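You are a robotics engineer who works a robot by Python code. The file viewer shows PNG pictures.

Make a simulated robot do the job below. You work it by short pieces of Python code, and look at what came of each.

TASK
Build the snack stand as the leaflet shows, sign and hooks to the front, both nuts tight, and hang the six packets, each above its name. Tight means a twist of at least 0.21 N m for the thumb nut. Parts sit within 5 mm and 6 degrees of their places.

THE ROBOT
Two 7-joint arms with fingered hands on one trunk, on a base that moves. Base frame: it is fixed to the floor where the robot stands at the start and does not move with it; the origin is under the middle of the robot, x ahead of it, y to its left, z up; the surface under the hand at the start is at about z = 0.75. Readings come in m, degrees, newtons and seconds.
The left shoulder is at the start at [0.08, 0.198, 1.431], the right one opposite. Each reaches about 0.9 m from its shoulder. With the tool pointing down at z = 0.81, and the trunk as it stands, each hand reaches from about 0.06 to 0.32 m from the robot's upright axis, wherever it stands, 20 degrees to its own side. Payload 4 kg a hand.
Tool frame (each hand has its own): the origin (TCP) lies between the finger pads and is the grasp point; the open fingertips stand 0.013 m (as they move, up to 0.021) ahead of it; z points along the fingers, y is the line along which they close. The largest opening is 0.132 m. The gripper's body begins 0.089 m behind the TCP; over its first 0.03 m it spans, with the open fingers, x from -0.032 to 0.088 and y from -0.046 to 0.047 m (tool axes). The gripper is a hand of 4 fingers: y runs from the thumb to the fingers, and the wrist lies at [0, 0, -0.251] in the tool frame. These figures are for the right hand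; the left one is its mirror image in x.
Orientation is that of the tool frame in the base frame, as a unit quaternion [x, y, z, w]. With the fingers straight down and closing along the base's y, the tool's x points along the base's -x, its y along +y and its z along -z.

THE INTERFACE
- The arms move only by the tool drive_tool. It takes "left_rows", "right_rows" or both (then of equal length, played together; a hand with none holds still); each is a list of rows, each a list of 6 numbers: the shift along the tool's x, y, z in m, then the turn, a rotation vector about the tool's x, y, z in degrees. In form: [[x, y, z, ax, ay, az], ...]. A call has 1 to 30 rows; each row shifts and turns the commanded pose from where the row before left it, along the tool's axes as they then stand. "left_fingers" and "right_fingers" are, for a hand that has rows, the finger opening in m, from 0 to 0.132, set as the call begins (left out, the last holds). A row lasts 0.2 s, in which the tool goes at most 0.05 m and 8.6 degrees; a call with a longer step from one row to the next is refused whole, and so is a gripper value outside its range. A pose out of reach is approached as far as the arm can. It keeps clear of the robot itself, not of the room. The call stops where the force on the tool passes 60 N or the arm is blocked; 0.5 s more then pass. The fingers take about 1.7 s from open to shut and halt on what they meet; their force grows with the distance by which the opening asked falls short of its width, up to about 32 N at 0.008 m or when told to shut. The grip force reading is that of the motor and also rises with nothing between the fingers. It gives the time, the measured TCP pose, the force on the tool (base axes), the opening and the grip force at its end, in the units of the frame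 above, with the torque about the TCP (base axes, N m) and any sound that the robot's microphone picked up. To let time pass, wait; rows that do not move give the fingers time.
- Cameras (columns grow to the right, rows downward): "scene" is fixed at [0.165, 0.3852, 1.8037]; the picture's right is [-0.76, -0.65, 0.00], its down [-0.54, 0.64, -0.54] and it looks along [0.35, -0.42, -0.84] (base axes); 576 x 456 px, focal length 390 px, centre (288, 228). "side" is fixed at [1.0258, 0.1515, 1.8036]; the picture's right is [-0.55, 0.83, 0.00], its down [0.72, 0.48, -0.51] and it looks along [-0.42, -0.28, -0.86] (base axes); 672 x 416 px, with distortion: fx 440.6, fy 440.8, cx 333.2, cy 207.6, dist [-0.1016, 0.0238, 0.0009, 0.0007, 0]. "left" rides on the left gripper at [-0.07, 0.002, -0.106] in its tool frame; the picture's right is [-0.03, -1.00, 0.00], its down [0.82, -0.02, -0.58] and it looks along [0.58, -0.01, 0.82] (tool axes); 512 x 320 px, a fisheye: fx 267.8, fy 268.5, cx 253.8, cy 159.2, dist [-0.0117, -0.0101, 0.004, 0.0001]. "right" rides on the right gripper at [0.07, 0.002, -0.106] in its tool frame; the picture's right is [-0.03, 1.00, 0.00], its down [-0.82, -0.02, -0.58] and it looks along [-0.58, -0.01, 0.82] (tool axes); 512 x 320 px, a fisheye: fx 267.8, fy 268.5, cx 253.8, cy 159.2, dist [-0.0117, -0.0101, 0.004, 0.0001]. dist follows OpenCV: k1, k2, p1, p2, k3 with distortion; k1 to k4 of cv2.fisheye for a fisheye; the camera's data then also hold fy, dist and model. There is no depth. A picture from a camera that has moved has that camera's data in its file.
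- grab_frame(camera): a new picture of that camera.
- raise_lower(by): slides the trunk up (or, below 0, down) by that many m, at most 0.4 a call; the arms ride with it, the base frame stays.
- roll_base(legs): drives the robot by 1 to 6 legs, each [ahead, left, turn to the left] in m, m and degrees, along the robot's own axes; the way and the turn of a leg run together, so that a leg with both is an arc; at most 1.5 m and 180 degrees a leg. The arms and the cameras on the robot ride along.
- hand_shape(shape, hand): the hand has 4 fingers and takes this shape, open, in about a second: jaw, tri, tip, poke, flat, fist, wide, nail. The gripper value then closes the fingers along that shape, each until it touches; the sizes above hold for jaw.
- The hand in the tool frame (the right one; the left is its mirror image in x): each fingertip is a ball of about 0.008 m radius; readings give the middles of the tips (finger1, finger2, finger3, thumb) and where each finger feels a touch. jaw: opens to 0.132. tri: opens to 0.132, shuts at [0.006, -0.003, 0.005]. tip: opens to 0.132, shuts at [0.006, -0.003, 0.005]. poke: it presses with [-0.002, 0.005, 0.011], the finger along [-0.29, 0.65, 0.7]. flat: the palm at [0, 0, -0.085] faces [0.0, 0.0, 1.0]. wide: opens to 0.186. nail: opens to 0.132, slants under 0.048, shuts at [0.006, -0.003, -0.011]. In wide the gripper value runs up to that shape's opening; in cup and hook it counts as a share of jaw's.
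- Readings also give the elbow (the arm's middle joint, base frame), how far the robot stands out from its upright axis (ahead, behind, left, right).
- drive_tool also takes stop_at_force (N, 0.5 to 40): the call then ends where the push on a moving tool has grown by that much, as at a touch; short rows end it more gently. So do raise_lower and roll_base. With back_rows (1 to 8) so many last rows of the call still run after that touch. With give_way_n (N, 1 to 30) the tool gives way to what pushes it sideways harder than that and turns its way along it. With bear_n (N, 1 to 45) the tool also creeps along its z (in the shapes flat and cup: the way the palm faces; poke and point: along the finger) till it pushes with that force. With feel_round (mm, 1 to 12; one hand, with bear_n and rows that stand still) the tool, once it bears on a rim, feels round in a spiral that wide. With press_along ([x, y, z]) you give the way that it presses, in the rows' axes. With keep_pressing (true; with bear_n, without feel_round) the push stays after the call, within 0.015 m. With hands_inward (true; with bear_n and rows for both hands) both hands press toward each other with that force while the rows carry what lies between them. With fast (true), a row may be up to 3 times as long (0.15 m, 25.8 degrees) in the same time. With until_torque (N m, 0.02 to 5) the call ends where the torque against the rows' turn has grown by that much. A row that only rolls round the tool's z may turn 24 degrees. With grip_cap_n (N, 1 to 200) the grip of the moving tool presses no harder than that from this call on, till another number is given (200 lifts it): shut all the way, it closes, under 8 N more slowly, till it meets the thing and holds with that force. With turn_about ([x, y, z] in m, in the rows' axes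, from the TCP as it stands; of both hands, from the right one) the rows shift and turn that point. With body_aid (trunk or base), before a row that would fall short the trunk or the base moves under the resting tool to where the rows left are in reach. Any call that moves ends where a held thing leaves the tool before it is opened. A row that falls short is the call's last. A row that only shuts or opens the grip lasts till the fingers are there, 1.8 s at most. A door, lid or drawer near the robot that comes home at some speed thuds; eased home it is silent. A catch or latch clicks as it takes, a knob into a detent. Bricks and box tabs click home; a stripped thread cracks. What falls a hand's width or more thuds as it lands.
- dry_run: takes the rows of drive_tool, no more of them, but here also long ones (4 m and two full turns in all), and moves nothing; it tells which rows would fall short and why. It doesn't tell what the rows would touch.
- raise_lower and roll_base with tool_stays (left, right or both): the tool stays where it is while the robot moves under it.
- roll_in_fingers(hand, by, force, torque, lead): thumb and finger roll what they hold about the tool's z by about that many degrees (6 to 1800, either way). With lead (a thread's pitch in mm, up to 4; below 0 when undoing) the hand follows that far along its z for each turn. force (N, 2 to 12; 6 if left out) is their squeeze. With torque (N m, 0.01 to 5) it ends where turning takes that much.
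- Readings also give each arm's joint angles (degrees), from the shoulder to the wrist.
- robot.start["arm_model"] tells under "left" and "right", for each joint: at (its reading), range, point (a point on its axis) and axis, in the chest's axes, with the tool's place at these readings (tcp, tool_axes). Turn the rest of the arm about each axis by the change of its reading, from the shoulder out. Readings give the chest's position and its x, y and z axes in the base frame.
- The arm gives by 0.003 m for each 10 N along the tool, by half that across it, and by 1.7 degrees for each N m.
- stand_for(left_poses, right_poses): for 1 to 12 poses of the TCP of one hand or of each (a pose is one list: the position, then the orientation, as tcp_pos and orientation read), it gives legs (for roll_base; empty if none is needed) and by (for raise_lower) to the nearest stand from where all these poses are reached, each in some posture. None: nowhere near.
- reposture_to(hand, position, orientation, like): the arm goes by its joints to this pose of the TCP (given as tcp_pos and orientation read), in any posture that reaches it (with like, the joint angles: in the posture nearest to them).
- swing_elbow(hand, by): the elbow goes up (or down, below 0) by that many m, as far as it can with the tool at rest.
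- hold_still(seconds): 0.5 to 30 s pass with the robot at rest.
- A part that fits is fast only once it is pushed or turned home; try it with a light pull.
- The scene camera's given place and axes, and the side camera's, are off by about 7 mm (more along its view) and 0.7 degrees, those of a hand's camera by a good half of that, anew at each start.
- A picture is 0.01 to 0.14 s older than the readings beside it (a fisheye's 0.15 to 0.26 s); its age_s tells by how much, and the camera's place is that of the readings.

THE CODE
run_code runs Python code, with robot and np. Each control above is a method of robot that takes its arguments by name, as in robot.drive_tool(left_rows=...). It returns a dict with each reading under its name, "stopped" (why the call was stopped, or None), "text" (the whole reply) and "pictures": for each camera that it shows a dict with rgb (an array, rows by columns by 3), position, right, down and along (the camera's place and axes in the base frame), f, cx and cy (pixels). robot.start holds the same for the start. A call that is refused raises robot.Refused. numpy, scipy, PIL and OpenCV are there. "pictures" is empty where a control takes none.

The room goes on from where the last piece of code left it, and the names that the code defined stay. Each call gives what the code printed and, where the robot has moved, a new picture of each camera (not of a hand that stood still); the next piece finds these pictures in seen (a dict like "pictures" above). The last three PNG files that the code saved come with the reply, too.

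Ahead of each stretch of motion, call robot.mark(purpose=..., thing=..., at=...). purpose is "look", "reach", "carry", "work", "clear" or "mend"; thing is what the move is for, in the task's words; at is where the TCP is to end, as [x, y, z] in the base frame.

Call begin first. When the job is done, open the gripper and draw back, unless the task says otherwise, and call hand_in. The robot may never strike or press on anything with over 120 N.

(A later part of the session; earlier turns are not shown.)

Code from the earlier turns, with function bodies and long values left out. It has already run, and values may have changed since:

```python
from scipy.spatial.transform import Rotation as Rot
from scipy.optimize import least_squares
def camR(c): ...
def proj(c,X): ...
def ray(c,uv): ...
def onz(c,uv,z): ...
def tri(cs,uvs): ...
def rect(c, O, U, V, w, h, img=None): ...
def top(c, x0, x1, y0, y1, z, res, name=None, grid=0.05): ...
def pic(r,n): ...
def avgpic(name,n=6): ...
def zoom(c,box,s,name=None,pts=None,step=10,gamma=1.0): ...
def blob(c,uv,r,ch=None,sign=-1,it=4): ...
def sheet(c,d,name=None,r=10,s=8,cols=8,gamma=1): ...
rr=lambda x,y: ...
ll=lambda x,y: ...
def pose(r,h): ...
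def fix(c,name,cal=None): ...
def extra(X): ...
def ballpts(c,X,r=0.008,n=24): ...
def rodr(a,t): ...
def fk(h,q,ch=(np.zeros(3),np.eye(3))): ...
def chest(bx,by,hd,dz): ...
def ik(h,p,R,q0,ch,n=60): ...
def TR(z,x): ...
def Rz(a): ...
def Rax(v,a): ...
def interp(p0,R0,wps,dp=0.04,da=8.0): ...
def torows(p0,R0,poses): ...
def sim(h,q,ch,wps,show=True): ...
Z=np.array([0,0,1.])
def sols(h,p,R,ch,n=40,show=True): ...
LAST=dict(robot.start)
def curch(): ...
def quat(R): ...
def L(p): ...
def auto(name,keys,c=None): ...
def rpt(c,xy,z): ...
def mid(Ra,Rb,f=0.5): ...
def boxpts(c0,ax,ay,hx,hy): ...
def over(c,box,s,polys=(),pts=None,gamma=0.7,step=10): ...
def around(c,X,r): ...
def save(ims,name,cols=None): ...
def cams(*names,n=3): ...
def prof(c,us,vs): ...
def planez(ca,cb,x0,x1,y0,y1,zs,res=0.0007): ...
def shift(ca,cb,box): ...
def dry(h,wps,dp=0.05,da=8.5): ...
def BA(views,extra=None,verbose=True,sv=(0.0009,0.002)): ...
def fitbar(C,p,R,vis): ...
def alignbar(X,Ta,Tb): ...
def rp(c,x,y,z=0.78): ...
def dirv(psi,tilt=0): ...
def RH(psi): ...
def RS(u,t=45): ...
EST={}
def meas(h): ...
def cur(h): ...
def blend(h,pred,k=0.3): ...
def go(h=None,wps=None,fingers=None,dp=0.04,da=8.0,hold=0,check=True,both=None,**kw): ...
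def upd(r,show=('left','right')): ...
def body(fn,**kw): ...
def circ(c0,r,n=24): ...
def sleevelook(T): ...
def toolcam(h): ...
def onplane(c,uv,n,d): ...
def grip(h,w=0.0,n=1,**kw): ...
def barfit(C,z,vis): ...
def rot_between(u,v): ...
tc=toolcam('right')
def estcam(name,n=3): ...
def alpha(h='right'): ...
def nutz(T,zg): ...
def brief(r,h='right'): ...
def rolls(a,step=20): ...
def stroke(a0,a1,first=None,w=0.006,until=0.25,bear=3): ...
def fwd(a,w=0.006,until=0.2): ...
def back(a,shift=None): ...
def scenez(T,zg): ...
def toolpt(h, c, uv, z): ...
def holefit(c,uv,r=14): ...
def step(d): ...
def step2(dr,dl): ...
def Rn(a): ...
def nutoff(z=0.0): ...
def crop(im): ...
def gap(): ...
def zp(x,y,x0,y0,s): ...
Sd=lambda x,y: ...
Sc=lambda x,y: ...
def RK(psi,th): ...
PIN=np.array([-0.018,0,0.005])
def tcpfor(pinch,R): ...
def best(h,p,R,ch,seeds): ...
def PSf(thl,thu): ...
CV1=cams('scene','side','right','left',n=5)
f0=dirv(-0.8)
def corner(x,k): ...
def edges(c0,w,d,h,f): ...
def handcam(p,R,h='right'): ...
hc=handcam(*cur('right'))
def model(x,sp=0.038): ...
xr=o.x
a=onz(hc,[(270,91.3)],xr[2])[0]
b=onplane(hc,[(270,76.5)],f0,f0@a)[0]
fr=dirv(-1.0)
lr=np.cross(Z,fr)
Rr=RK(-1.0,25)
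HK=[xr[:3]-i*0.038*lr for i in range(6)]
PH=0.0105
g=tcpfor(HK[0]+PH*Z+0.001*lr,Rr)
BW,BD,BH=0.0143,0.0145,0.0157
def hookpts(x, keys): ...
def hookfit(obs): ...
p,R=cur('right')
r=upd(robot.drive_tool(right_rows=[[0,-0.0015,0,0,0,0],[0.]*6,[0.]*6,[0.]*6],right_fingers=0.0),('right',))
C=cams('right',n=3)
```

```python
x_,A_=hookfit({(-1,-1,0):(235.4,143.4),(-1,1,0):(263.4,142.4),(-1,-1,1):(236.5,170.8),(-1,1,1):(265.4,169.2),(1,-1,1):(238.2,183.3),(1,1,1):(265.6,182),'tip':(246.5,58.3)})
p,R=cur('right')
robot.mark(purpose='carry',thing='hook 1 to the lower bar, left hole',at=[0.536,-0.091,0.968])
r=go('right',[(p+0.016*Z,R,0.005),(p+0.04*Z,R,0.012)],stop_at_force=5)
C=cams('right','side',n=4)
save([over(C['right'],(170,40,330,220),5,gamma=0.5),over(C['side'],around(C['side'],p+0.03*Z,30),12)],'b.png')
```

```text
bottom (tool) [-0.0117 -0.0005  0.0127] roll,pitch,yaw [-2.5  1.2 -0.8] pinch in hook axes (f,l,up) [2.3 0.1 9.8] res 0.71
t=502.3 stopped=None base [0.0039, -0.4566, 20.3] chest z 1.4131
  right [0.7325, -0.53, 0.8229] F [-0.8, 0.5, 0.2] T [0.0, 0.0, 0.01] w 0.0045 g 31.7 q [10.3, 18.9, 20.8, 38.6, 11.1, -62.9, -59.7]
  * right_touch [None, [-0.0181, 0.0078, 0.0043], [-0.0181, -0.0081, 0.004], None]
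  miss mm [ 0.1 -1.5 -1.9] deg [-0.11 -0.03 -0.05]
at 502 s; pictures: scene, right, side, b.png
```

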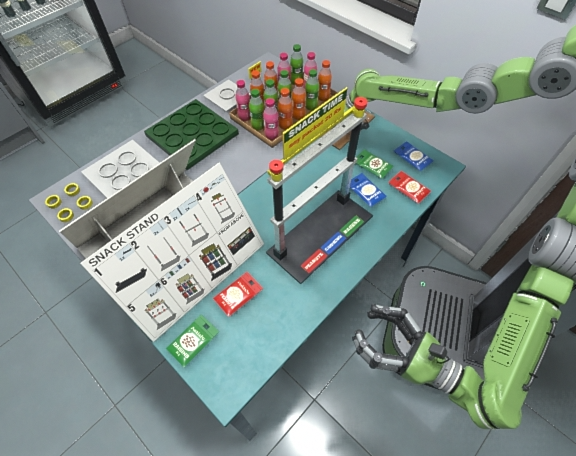

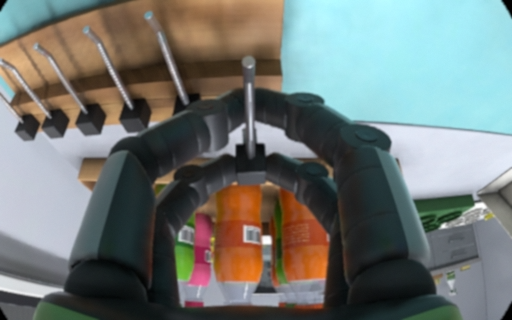

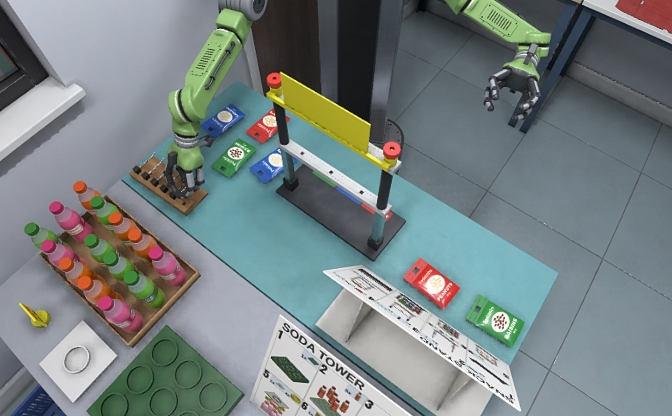

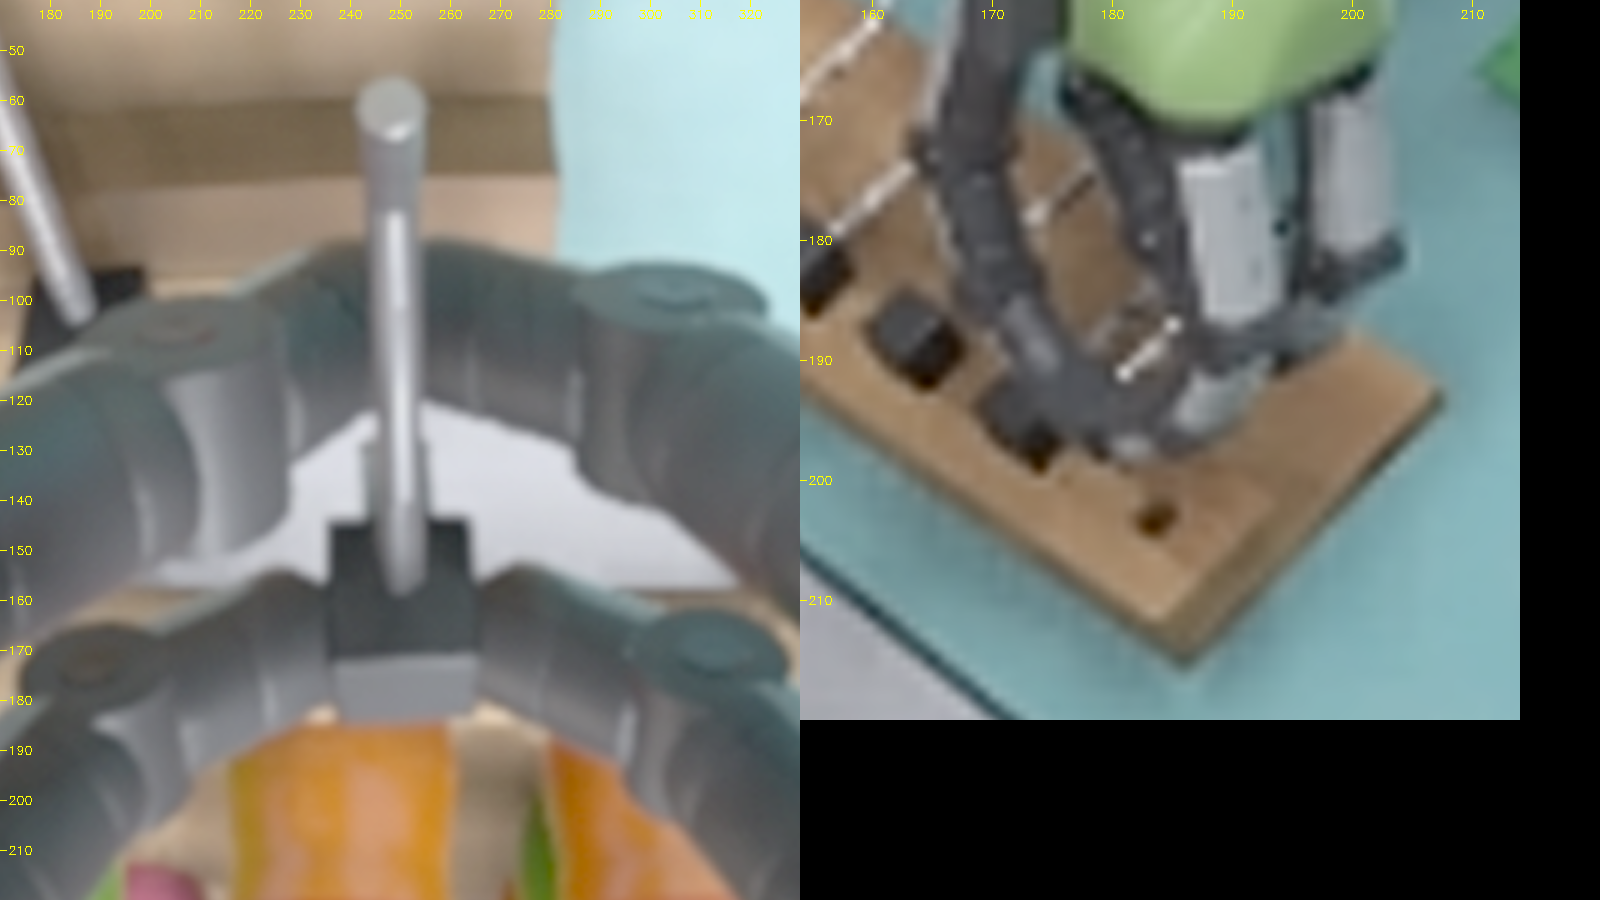

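```python
xh,Ah=hookfit({(-1,-1,0):(235.6,144.4),(-1,1,0):(263.6,143.8),(-1,-1,1):(236,171.8),(-1,1,1):(265.2,170.8),(1,-1,1):(237.7,185),(1,1,1):(265,184.2),'tip':(248.2,61.5)})
for uv in [(242.3,127.7),(255.8,127.5)]:
    P=onplane(tc,[uv],Ah[:,0],Ah[:,0]@xh[:3]-0.0035)[0]; print('peg corner',np.round(Ah.T@(P-xh[:3])*1000,1))
CF=cams('scene','side',n=6)
XL=barfit(CF,0.957,{'scene':[1,2,3],'side':[1,2,3]}); print(np.round(XL,4))
XU=barfit(CF,1.1215,{'scene':[1,2,3]}); print(np.round(XU,4))
c=CV1['right']
save([over(c,(170,90,350,270),5,pts=np.r_[XL,XU]),over(CF['scene'],(260,110,360,230),7.5,pts=np.r_[XL,XU])],'a.png')
```

```text
bottom (tool) [-0.0121 -0.0004  0.0122] roll,pitch,yaw [-1.5  1.6 -1.3] pinch in hook axes (f,l,up) [2.  0.2 9. ] res 1.09
peg corner [ -3.5  -3.8 -13.2]
peg corner [ -3.5   3.7 -13.1]
fit [ 0.1 -0.1  0.2 -0.1  0.1 -0.1  0.   0.1  0.1  0.1  0.1  0.1] [0.3 0.3 1.7] [ 0.11 -0.02]
[[ 0.5596 -0.0357  0.9586]
 [ 0.5549 -0.0925  0.9586]
 [ 0.5476 -0.1802  0.9587]
 [ 0.5403 -0.2679  0.9587]
 [ 0.5356 -0.3247  0.9587]]
fit [ 0. -0.  0. -0. -0.  0.] [-0.1  0.7  0.6] [ 0.24 -0.04]
[[ 0.5589 -0.0353  1.122 ]
 [ 0.5543 -0.0921  1.1221]
 [ 0.5472 -0.1798  1.1221]
 [ 0.5401 -0.2675  1.1222]
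 [ 0.5355 -0.3243  1.1223]]
at 502 s; pictures: a.png
```

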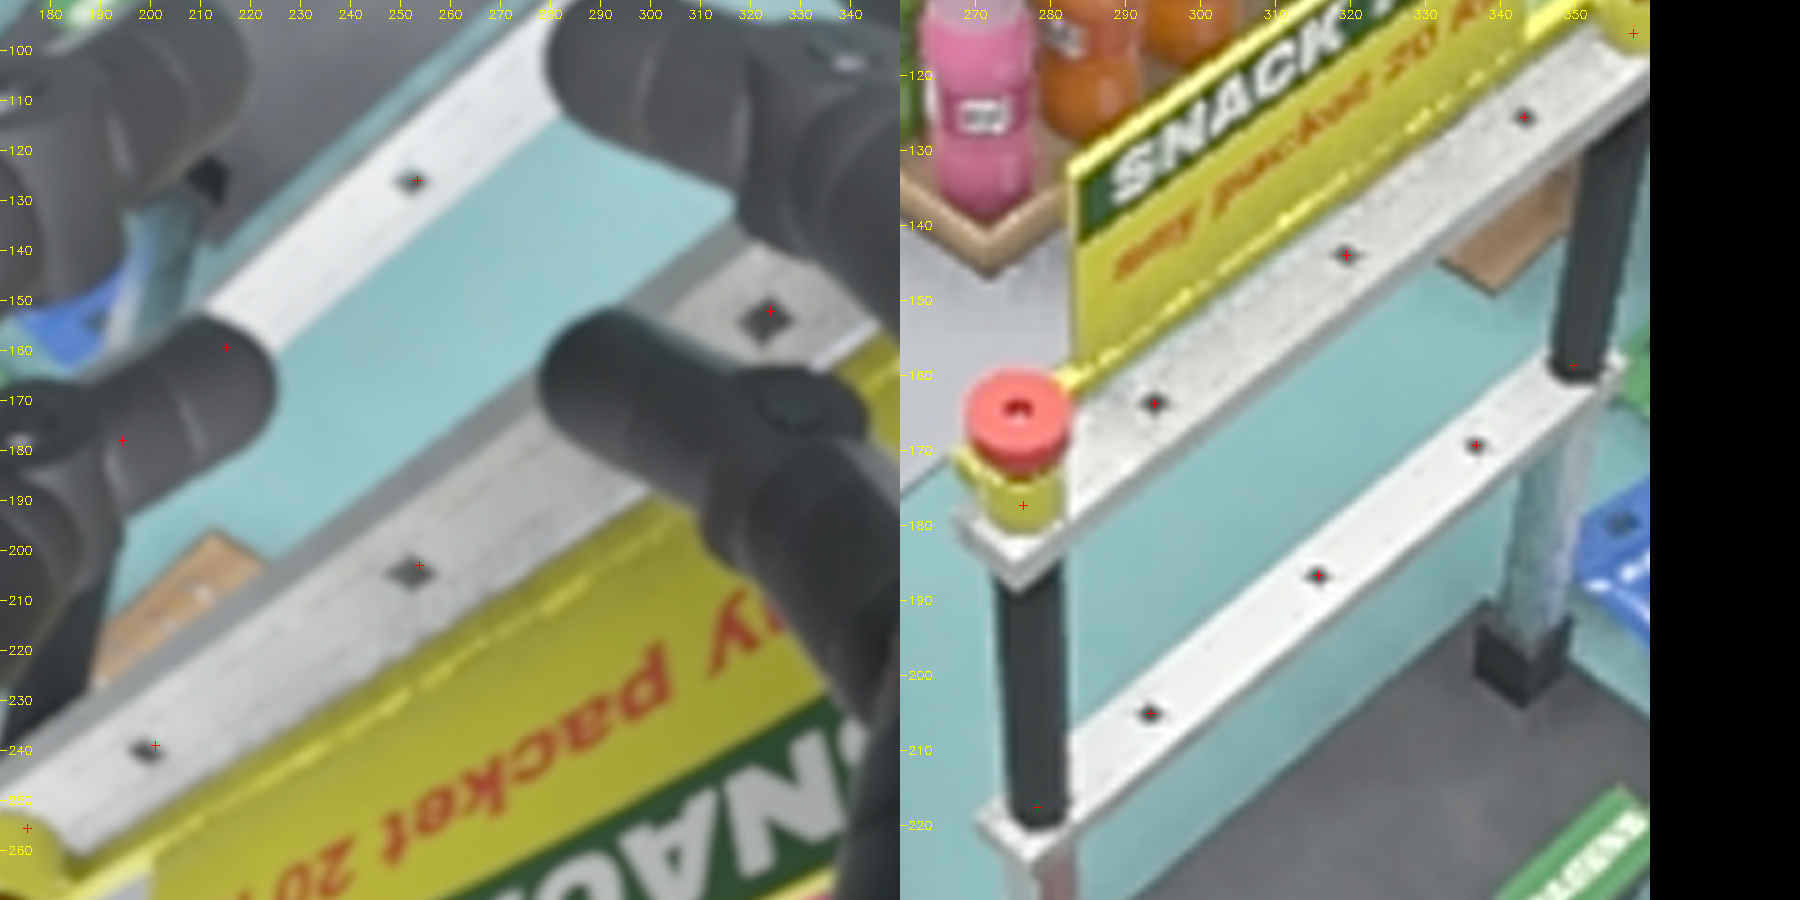

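```python
fS=dirv(-4.7); lS=np.cross(Z,fS); AS=np.array([fS,lS,Z]).T; PL=0.0132
def placepose(X,xh,Ah,dz=0,df=0,k=0.8):
    An=hookpts(np.zeros(6),['tip'])[1]; Ae=mid(An,Ah,k); R=AS@Ae.T
    tip=xh[:3]-PL*Ah[:,2]
    return np.array(X)+dz*Z+df*fS-R@tip,R
pA,RA=placepose(XL[1],xh,Ah,0.010,-0.04); print(pA)
wps=[(np.array([0.64,-0.52,0.91]),RK(-2,25)),(np.array([0.49,-0.44,0.99]),RK(-4,25)),(np.array([0.455,-0.33,1.0]),RA),(np.array([0.47,-0.14,1.0]),RA),(pA,RA,0.025)]
r=go('right',wps,dp=0.045)
C=cams('right','scene','side',n=4)
save([over(C['right'],(0,0,512,320),3,pts=XL,step=20)],'b.png')
```

```text
[ 0.49886171 -0.08785886  0.9873604 ]
t=505.6 stopped=stopped in row 15 (right hand): the held thing left the tool; the commanded pose is now th base [0.004, -0.4564, 20.3] chest z 1.4238
  right [0.4612, -0.2565, 1.0025] F [0.0, 1.2, 0.4] T [0.04, -0.01, 0.04] w 0.0 g 15.8 q [-40.6, -12.7, 59.3, 60.7, 15.3, -115.6, 8.9]
  * heard thud
  miss mm [ -37.7 -168.6   15.1] deg [-0.26  0.19  0.07]
at 506 s; pictures: scene, right, left, side, b.png
```

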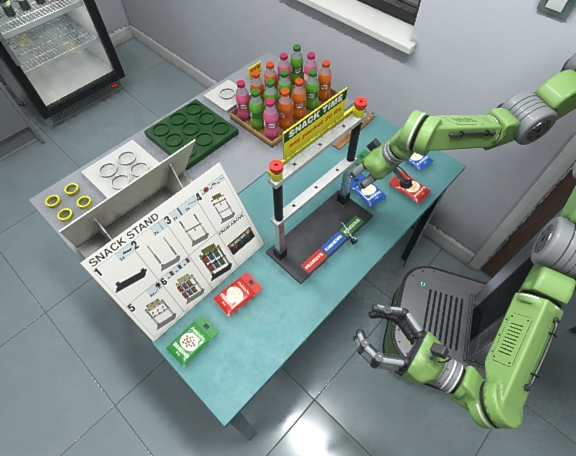

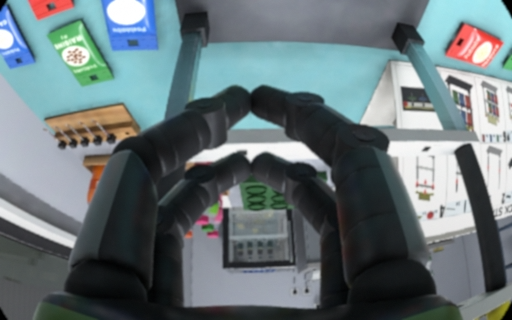

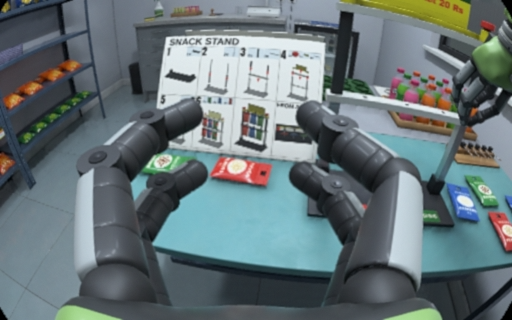

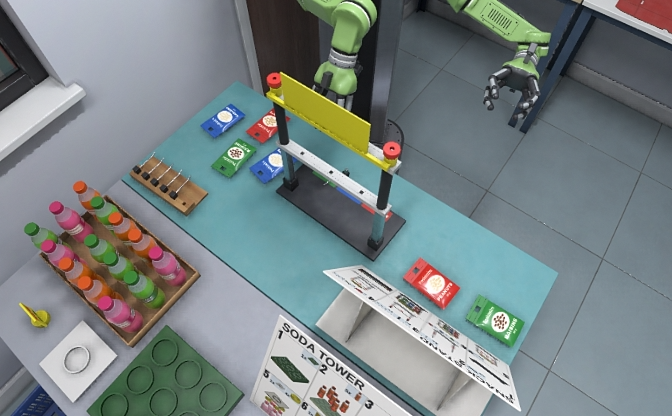

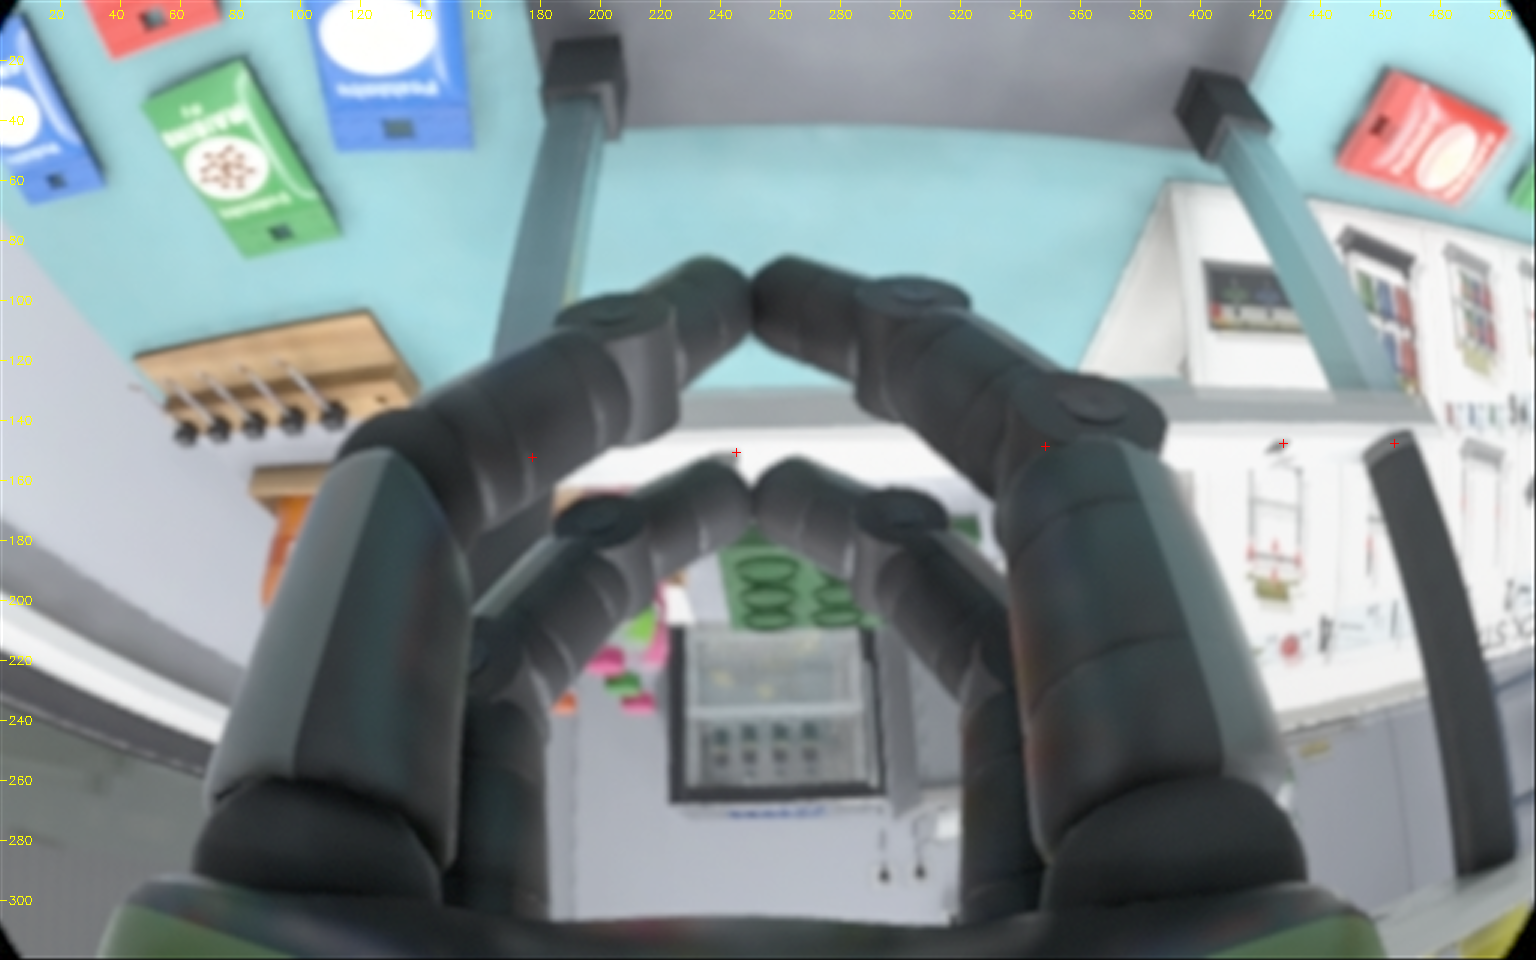

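```python
CF=cams('scene','side','left',n=8)
Xh=[0.45,-0.22,0.765]
save([over(CF['scene'],around(CF['scene'],Xh,26),15),over(CF['side'],around(CF['side'],Xh,26),15)],'a.png')
save([over(CF['left'],around(CF['left'],Xh,40),10)],'b.png')
print(r['text'])
```

```text
clock: 505.6
left_tcp_pos: [0.2155, 0.0896, 1.0487]
left_orientation: [-0.032, 0.706, 0.032, 0.706]
left_ft_force: [-0.7, 0.4, -0.6]
left_ft_torque: [0.01, -0.02, -0.02]
left_grip_width: 0.0444
left_gripper_force: 0.0
left_shape: jaw
left_fingertips: [[-0.0188, 0.0297, 0.0053], [0.0173, 0.0311, 0.0045], [0.0171, -0.0301, 0.0043], [-0.0182, -0.0295, 0.0048]]
left_joint angles: [78.5, -37.0, 79.4, 27.2, 126.6, -114.6, 17.5]
left_elbow: [0.0047, -0.2036, 1.1897]
right_tcp_pos: [0.4612, -0.2565, 1.0025]
right_orientation: [0.032, 0.974, 0.001, 0.226]
right_ft_force: [0.0, 1.2, 0.4]
right_ft_torque: [0.04, -0.01, 0.04]
right_grip_width: 0.0
right_gripper_force: 15.8
right_shape: tip
right_fingertips: [[0.0175, 0.0076, 0.0066], [-0.0179, 0.0074, 0.0054], [-0.018, -0.0078, 0.0043], [0.0186, -0.0068, 0.0058]]
right_joint angles: [-40.6, -12.7, 59.3, 60.7, 15.3, -115.6, 8.9]
right_elbow: [0.2041, -0.5145, 1.1714]
right joints allow a turn about the tool's z of: [160.0, -180.0]
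trunk travel left (down, up): [-0.833, 0.007]
robot x, y, heading: [0.004, -0.4564, 20.3]
stands out: [0.531, 0.275, 0.559, 0.305]
chest position: [0.007, -0.456, 1.4238]
chest axes: [[0.9371, 0.349, -0.0003], [-0.349, 0.9371, -0.0002], [0.0002, 0.0003, 1.0]]
heard: thud
stopped in row 15 (right hand): the held thing left the tool; the commanded pose is now the measured one
at 506 s; pictures: a.png, b.png
```

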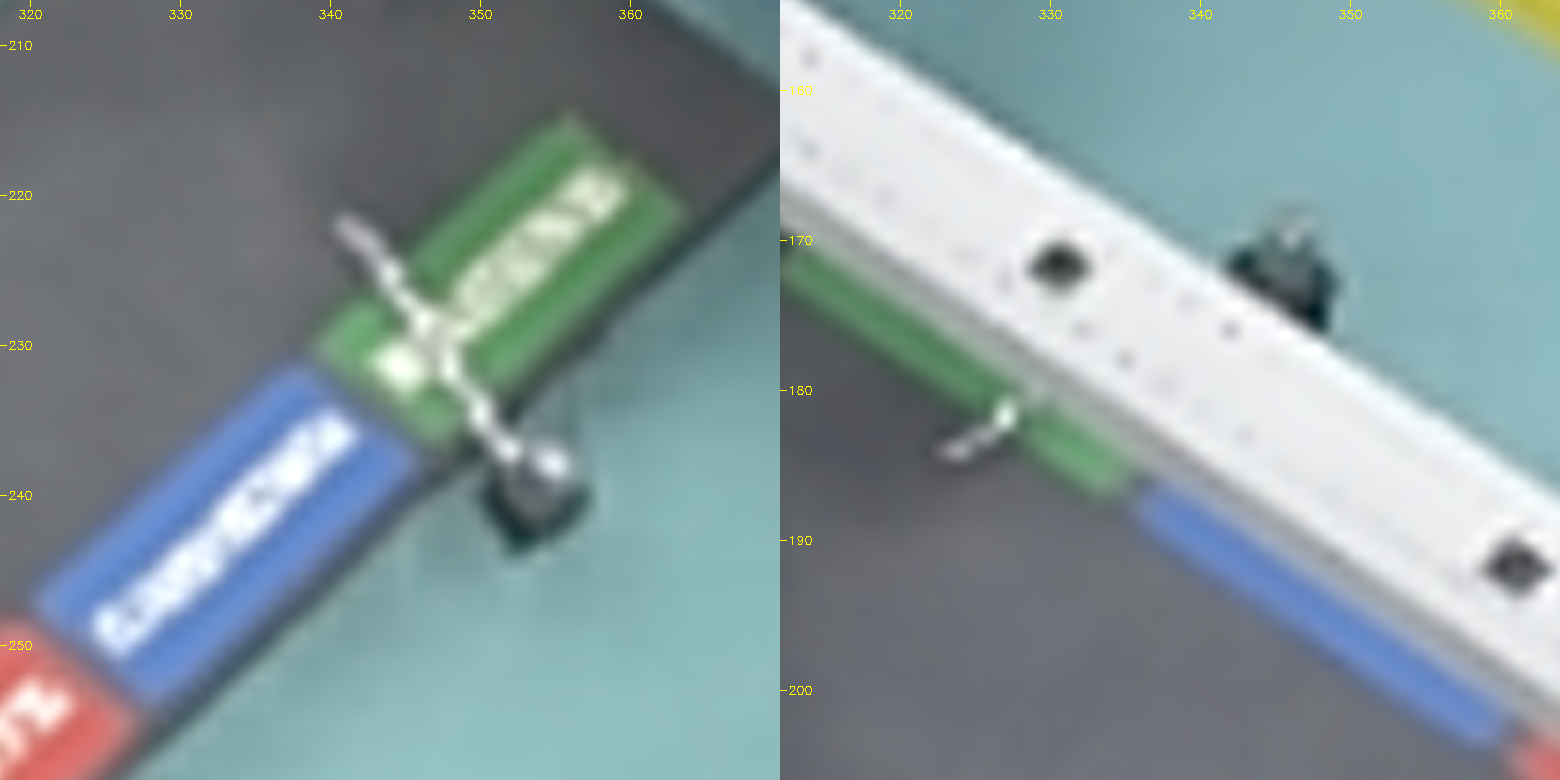

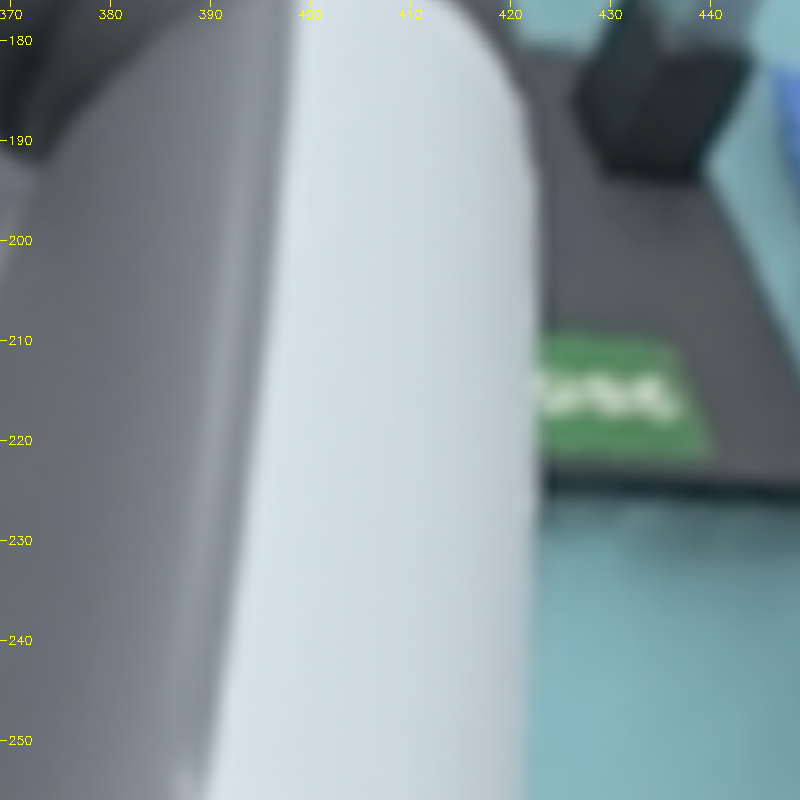

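```python
bc=around(CF['scene'],Xh,26); bs=around(CF['side'],Xh,26)
Sc=lambda x,y: zp(x,y,bc[0],bc[1],15); Sd=lambda x,y: zp(x-780,y,bs[0],bs[1],15)
for n,a,b in [('tip',(346,226),(952,452)),('peg end',(553,460),(1294,228)),('block',(536,500),(1283,285))]:
    X,e=tri([CF['scene'],CF['side']],[Sc(*a),Sd(*b)]); print(n,np.round(X,4),e)
print('wire',np.round(onz(CF['scene'],[Sc(392,275),Sc(508,448)],0.760),4))
print('plate edge',np.round(onz(CF['scene'],[Sc(200,700),Sc(720,205)],0.756),4))
Rq=RK(-12,28); PN=np.array([0.018,0,0.005]); gq=np.array([0.425,-0.228,0.759])-Rq@PN
print(robot.stand_for(right_poses=[list(map(float,gq))+list(map(float,Rot.from_matrix(Rq).as_quat()))]))
p,R=meas('right'); EST.clear()
print(dry('right',[(gq-0.06*Rq[:,2],Rq),(gq,Rq)]))
Q=sim('right',np.array(LAST['right_joint angles']),curch(),[(gq-0.06*Rq[:,2],Rq),(gq,Rq),(np.array([0.47,-0.18,0.91]),RK(-4.7,55)),(np.array([0.53,-0.18,1.01]),RK(-4.7,55)),(np.array([0.58,-0.18,0.98]),RK(-4.7,55)),(np.array([0.56,-0.09,0.99]),RK(-4.7,45))])
```

```text
tip [ 0.4845 -0.2483  0.7656] [array([ 0.2, -0.2]), array([0.2, 0.3])]
peg end [ 0.4142 -0.2189  0.7795] [array([-0.,  0.]), array([-0., -0.])]
block [ 0.4157 -0.2197  0.7614] [array([ 0., -0.]), array([0., 0.])]
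wire [[ 0.4715 -0.2466  0.76  ]
 [ 0.4278 -0.227   0.76  ]]
plate edge [[ 0.4423 -0.1398  0.756 ]
 [ 0.4291 -0.3088  0.756 ]]
{'stopped': None, 'text': 'legs: []\nby: -0.2', 'legs': [], 'by': -0.2, 'pictures': {}}
every row is in reach
right fingertips at the last pose, as now bent (base frame): [[0.427, -0.222, 0.756], [0.458, -0.228, 0.774], [0.455, -0.24, 0.774], [0.424, -0.233, 0.755]]
[ 0.411 -0.225  0.825] [-50   5  33  40  -2 -90  26] err 0.000 elbow [ 0.2  -0.47  1.15]
[ 0.438 -0.231  0.772] [-46  17  20  30 -10 -76  23] err 0.000 elbow [ 0.22 -0.45  1.15]
[ 0.47 -0.18  0.91] [-55  13  27  38 -30 -89  31] err 0.000 elbow [ 0.19 -0.44  1.16]
[ 0.53 -0.18  1.01] [-48   9  38  46 -25 -94  16] err 0.000 elbow [ 0.21 -0.45  1.17]
[ 0.58 -0.18  0.98] [-43  18  30  38 -30 -83  14] err 0.000 elbow [ 0.24 -0.43  1.18]
[ 0.56 -0.09  0.99] [-46  52   9  16 -23 -80  19] err 0.000 elbow [ 0.27 -0.34  1.27]
at 506 s; pictures: scene, side
```

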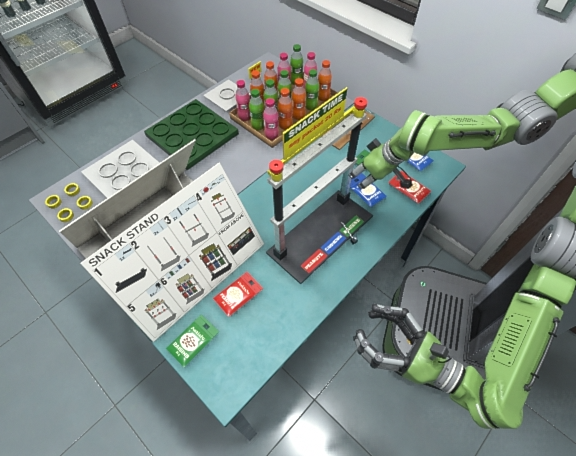

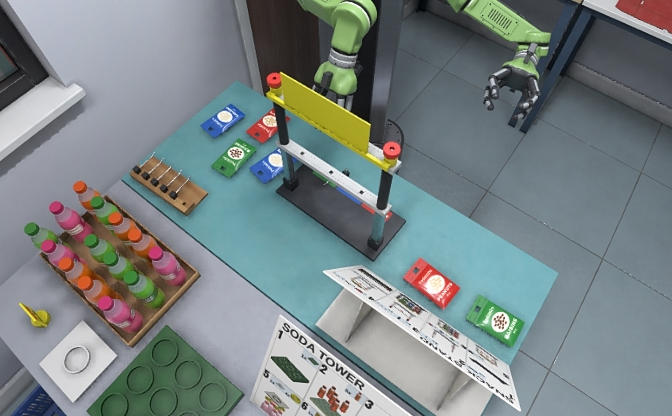

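```python
Rq=RK(-22.6,28); B0=np.array([0.4152,-0.2196,0.7595]); gq=B0-Rq@PN
robot.mark(purpose='mend',thing='fallen hook',at=[float(v) for v in gq])
r=go('right',[(np.array([0.425,-0.23,0.90]),RK(-15,27)),(gq-0.04*Rq[:,2],Rq,0.03)],fingers=0.028,grip_cap_n=6)
C=cams('right','scene','side',n=4)
save([over(C['right'],(170,20,330,200),5,gamma=0.6,pts=[B0,[0.4142,-0.2189,0.7795],[0.4845,-0.2483,0.7656]])],'b.png')
```

```text
t=507.8 stopped=None base [0.0039, -0.4565, 20.3] chest z 1.4277
  right [0.41, -0.2168, 0.8041] F [-1.0, -0.5, 0.9] T [-0.01, 0.01, -0.01] w 0.0285 g 0.1 q [-50.6, 18.4, 23.6, 27.3, -3.7, -87.5, 38.8]
  miss mm [-0.4  0.8 -3.6] deg [-0.07  0.03 -0.01]
at 508 s; pictures: scene, right, left, side, b.png
```

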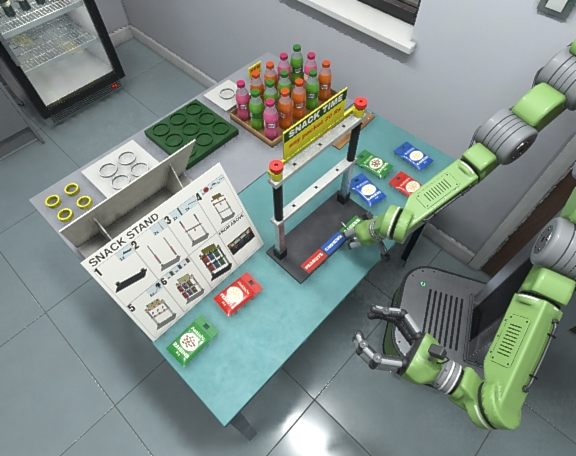

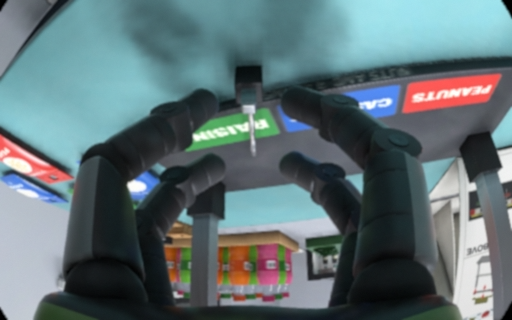

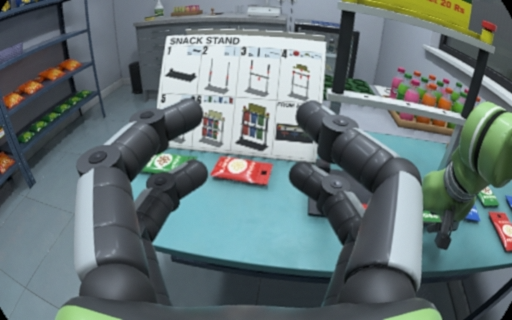

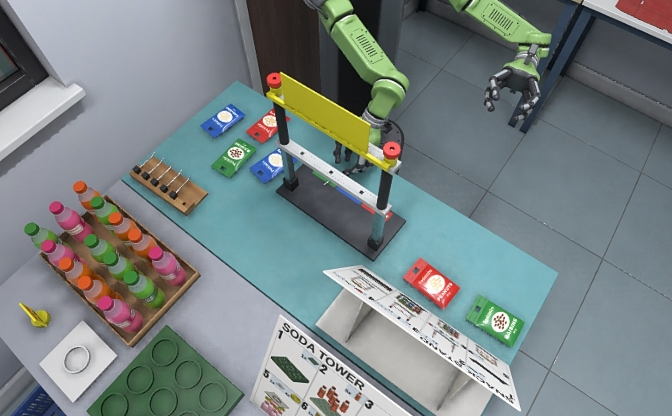

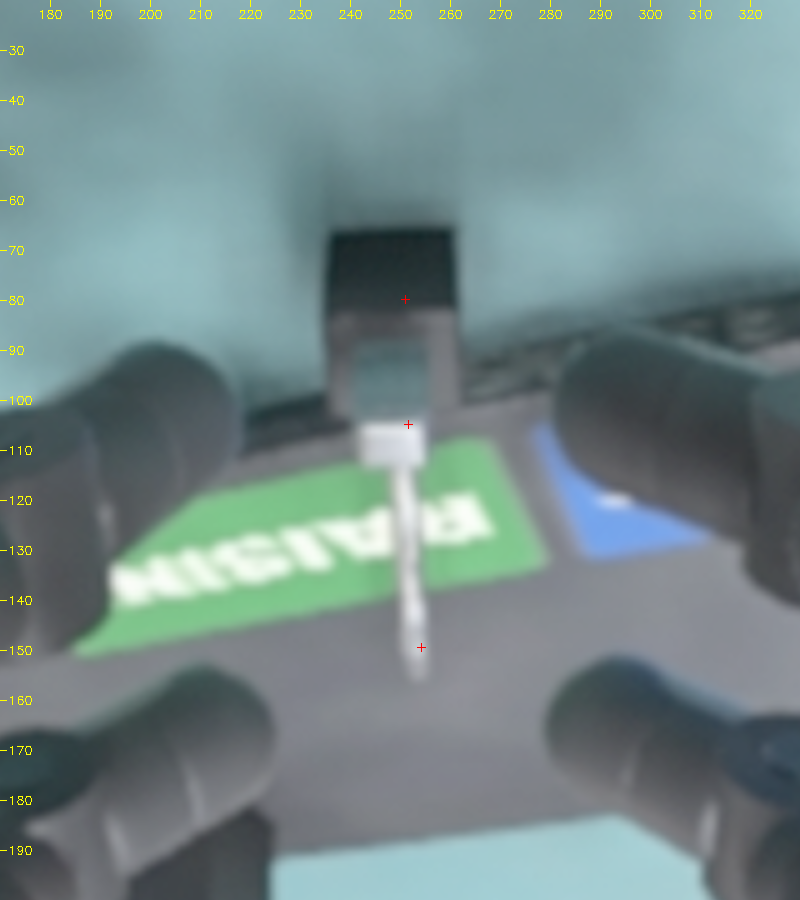

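```python
def HP(k):
    if isinstance(k,str): return {'tip':np.array([-0.073,0,0.0111]),'peg':np.array([0,0,-PL]),'bend':np.array([-0.062,0,0.0063])}[k]
    return np.array([k[0]*BD/2,k[1]*BW/2,k[2]*BH])
def hfit(obs,A0,b0,cam=None,extra=None,pin=PN):
    keys=list(obs); uv=np.array([obs[k] for k in keys]); P=np.array([HP(k) for k in keys])
    def res(x):
        A=Rot.from_rotvec(x[3:]).as_matrix()@A0; r_=(proj(tc,P@A.T+x[:3])-uv).ravel()
        return np.r_[r_,x[3:]*1.0,extra(x[:3],A) if extra else []]
    o=least_squares(res,np.r_[b0,0,0,0],x_scale=[.001]*3+[.01]*3); A=Rot.from_rotvec(o.x[3:]).as_matrix()@A0
    print('b',np.round(o.x[:3],4),'rot (hook axes)',np.round(np.degrees(A0.T@o.x[3:]),1),'pinch',np.round(A.T@(pin-o.x[:3])*1000,1),'res',np.round(np.abs(o.fun).max(),2),'wire angle',round(np.degrees(np.arctan2(-A[0,0],-A[2,0])),1)); return o.x[:3],A
p,R=cur('right'); fw=dirv(-22.6); A0=R.T@np.array([-fw,np.cross(Z,fw),-Z]).T
b,A=hfit({(1,-1,1):(236,65.8),(1,1,1):(260.6,65.3),(1,-1,0):(235,82.2),(1,1,0):(261.5,81.6),(-1,-1,0):(235.8,103),(-1,1,0):(262,102),'peg':(248.4,108.8),'tip':(253.5,153.5)},A0,R.T@(B0+0.008*Z-p))
Bc=p+R@(b+A@[0,0,BH/2]); print(Bc,np.round(R@A,3),p,p+R@(b+A@HP((1,0,1))),p+R@(b+A@HP('tip')))
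```

```text
b [ 0.0144 -0.0005  0.0309] rot (hook axes) [-0.4 -8.3 -0.5] pinch [ 12.1   0.8 -23.1] res 0.91 wire angle -70.3
[ 0.41276454 -0.21884881  0.76482028] [[-0.917  0.375  0.135]
 [ 0.372  0.927 -0.048]
 [-0.144  0.006 -0.99 ]] [ 0.41025808 -0.21735224  0.80660819] [ 0.40717936 -0.21653242  0.75600977] [ 0.48014876 -0.24616123  0.77209777]
at 508 s; pictures: none, as the robot has not moved
```

```python
g=Bc-R@PN-0.001*Z
r=go('right',[(g-0.012*R[:,2],R,0.015),(g,R,0.004)],fingers=0.024,stop_at_force=2.5)
C=cams('right',n=4); print(r.get('right_touch'))
save([over(C['right'],(180,60,320,200),6,gamma=0.55)],'b.png')
```

```text
t=510.4 stopped=None base [0.0039, -0.4566, 20.3] chest z 1.4277
  right [0.4262, -0.2232, 0.7748] F [-0.1, 0.0, 0.7] T [-0.02, 0.02, 0.01] w 0.0224 g 0.1 q [-48.5, 27.2, 12.7, 21.8, -8.8, -77.9, 37.5]
  miss mm [ 0.9  0.9 -1.9] deg [-0.02  0.01 -0.12]
None
at 510 s; pictures: scene, right, left, side, b.png
```

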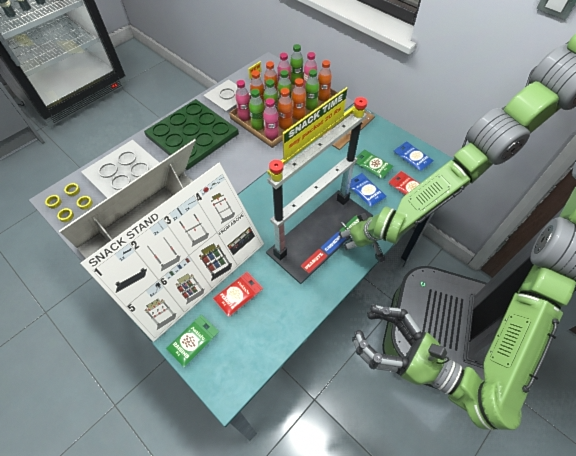

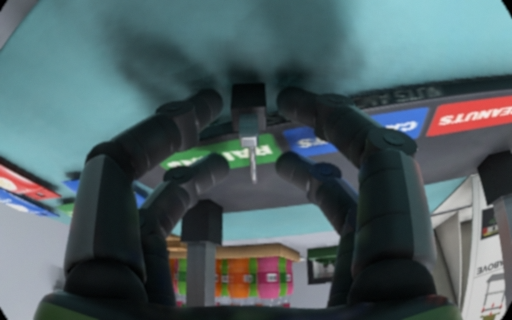

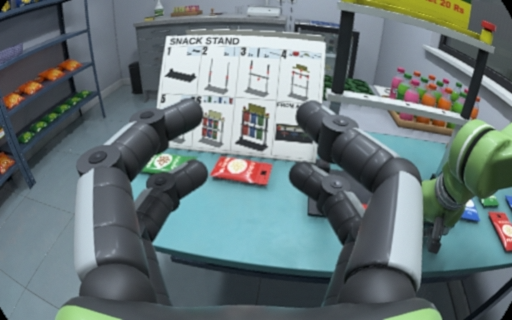

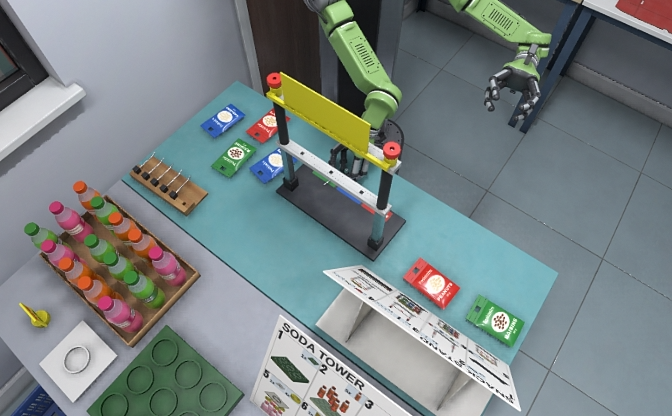

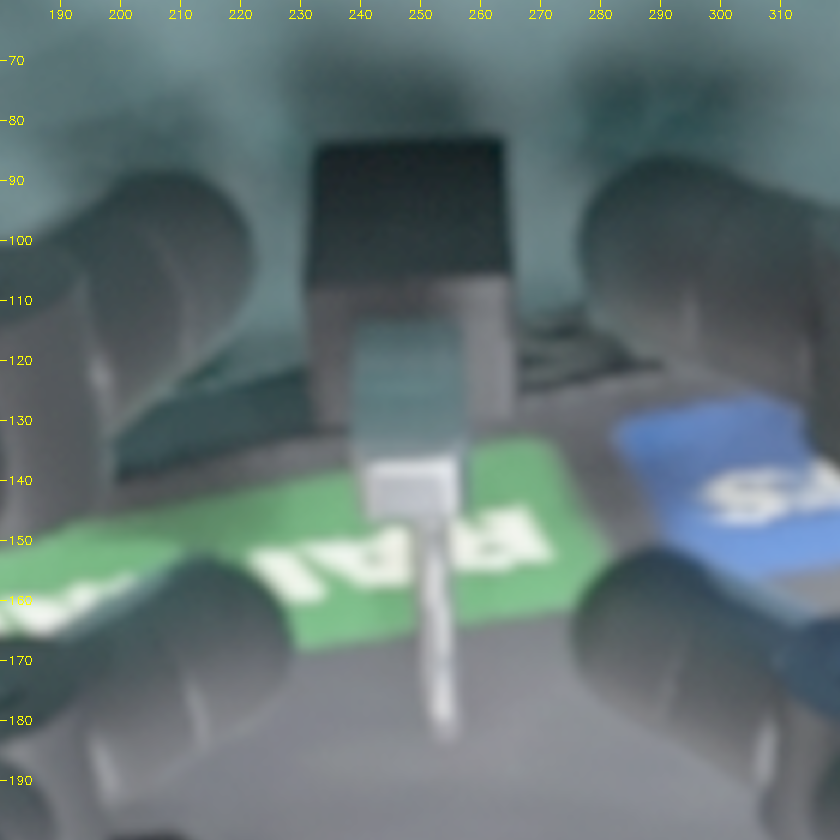

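```python
b,A=hfit({(1,-1,1):(232.2,84),(1,1,1):(263.7,82.8),(1,-1,0):(230.8,106.7),(1,1,0):(265.6,105.6),(-1,-1,0):(232.2,131.2),(-1,1,0):(265.8,130),'peg':(248.5,141.3),'tip':(254.2,181.8)},A,b)
```

```text
b [ 0.0157  0.0001 -0.0038] rot (hook axes) [ 0.5 -0.7  0. ] pinch [-0.7 -0.1  9.1] res 1.51 wire angle -71.0
at 510 s; pictures: none, as the robot has not moved
```

```python
r=upd(robot.drive_tool(right_rows=[[0.]*6],right_fingers=0.0,grip_cap_n=6),('right',)); print(r['right_fingertips'])
if not r.get('right_touch') or r['right_gripper_force']<3:
    r=upd(robot.drive_tool(right_rows=[[0.]*6]*4),('right',)); print(r['right_fingertips'])
c1=cams('right',n=2)['right']
p,R=cur('right')
r=go('right',[(p+0.022*Z,R,0.008)]); print(r['right_fingertips'])
c2=cams('right',n=2)['right']
save([over(c,(200,60,300,200),6,gamma=0.55) for c in (c1,c2)],'b.png')
```

```text
t=511.5 stopped=None base [0.0039, -0.4566, 20.3] chest z 1.4277
  right [0.4261, -0.2235, 0.7748] F [-0.02, -0.29, 0.47] T [-0.03, 0.0, -0.02] w 0.006 g 5.8 q [-48.5, 27.1, 12.8, 21.9, -8.8, -78.0, 37.5]
  * right_touch [[0.018, 0.0088, 0.0061], None, None, [0.0189, -0.0071, 0.0056]]
[[0.0179, 0.0165, 0.0063], [-0.0183, 0.0066, 0.0061], [-0.0182, -0.007, 0.0059], [0.0183, -0.0143, 0.0059]]
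t=512.6 stopped=None base [0.0039, -0.4566, 20.3] chest z 1.4277
  right [0.4251, -0.2222, 0.797] F [-0.3, 0.4, -1.1] T [0.0, 0.0, 0.02] w 0.0077 g 6.3 q [-48.6, 19.9, 21.6, 26.2, -5.2, -84.4, 36.7]
  * right_touch [[0.0184, 0.0089, 0.0049], None, None, [0.0173, -0.0074, 0.0055]]
  miss mm [-0.4  1.6 -1.1] deg [ 0.1  -0.01 -0.06]
[[0.0183, 0.0138, 0.0046], [-0.0184, 0.0062, 0.0042], [-0.0183, -0.0055, 0.0044], [0.0183, -0.0135, 0.0047]]
at 513 s; pictures: scene, right, side, b.png
```

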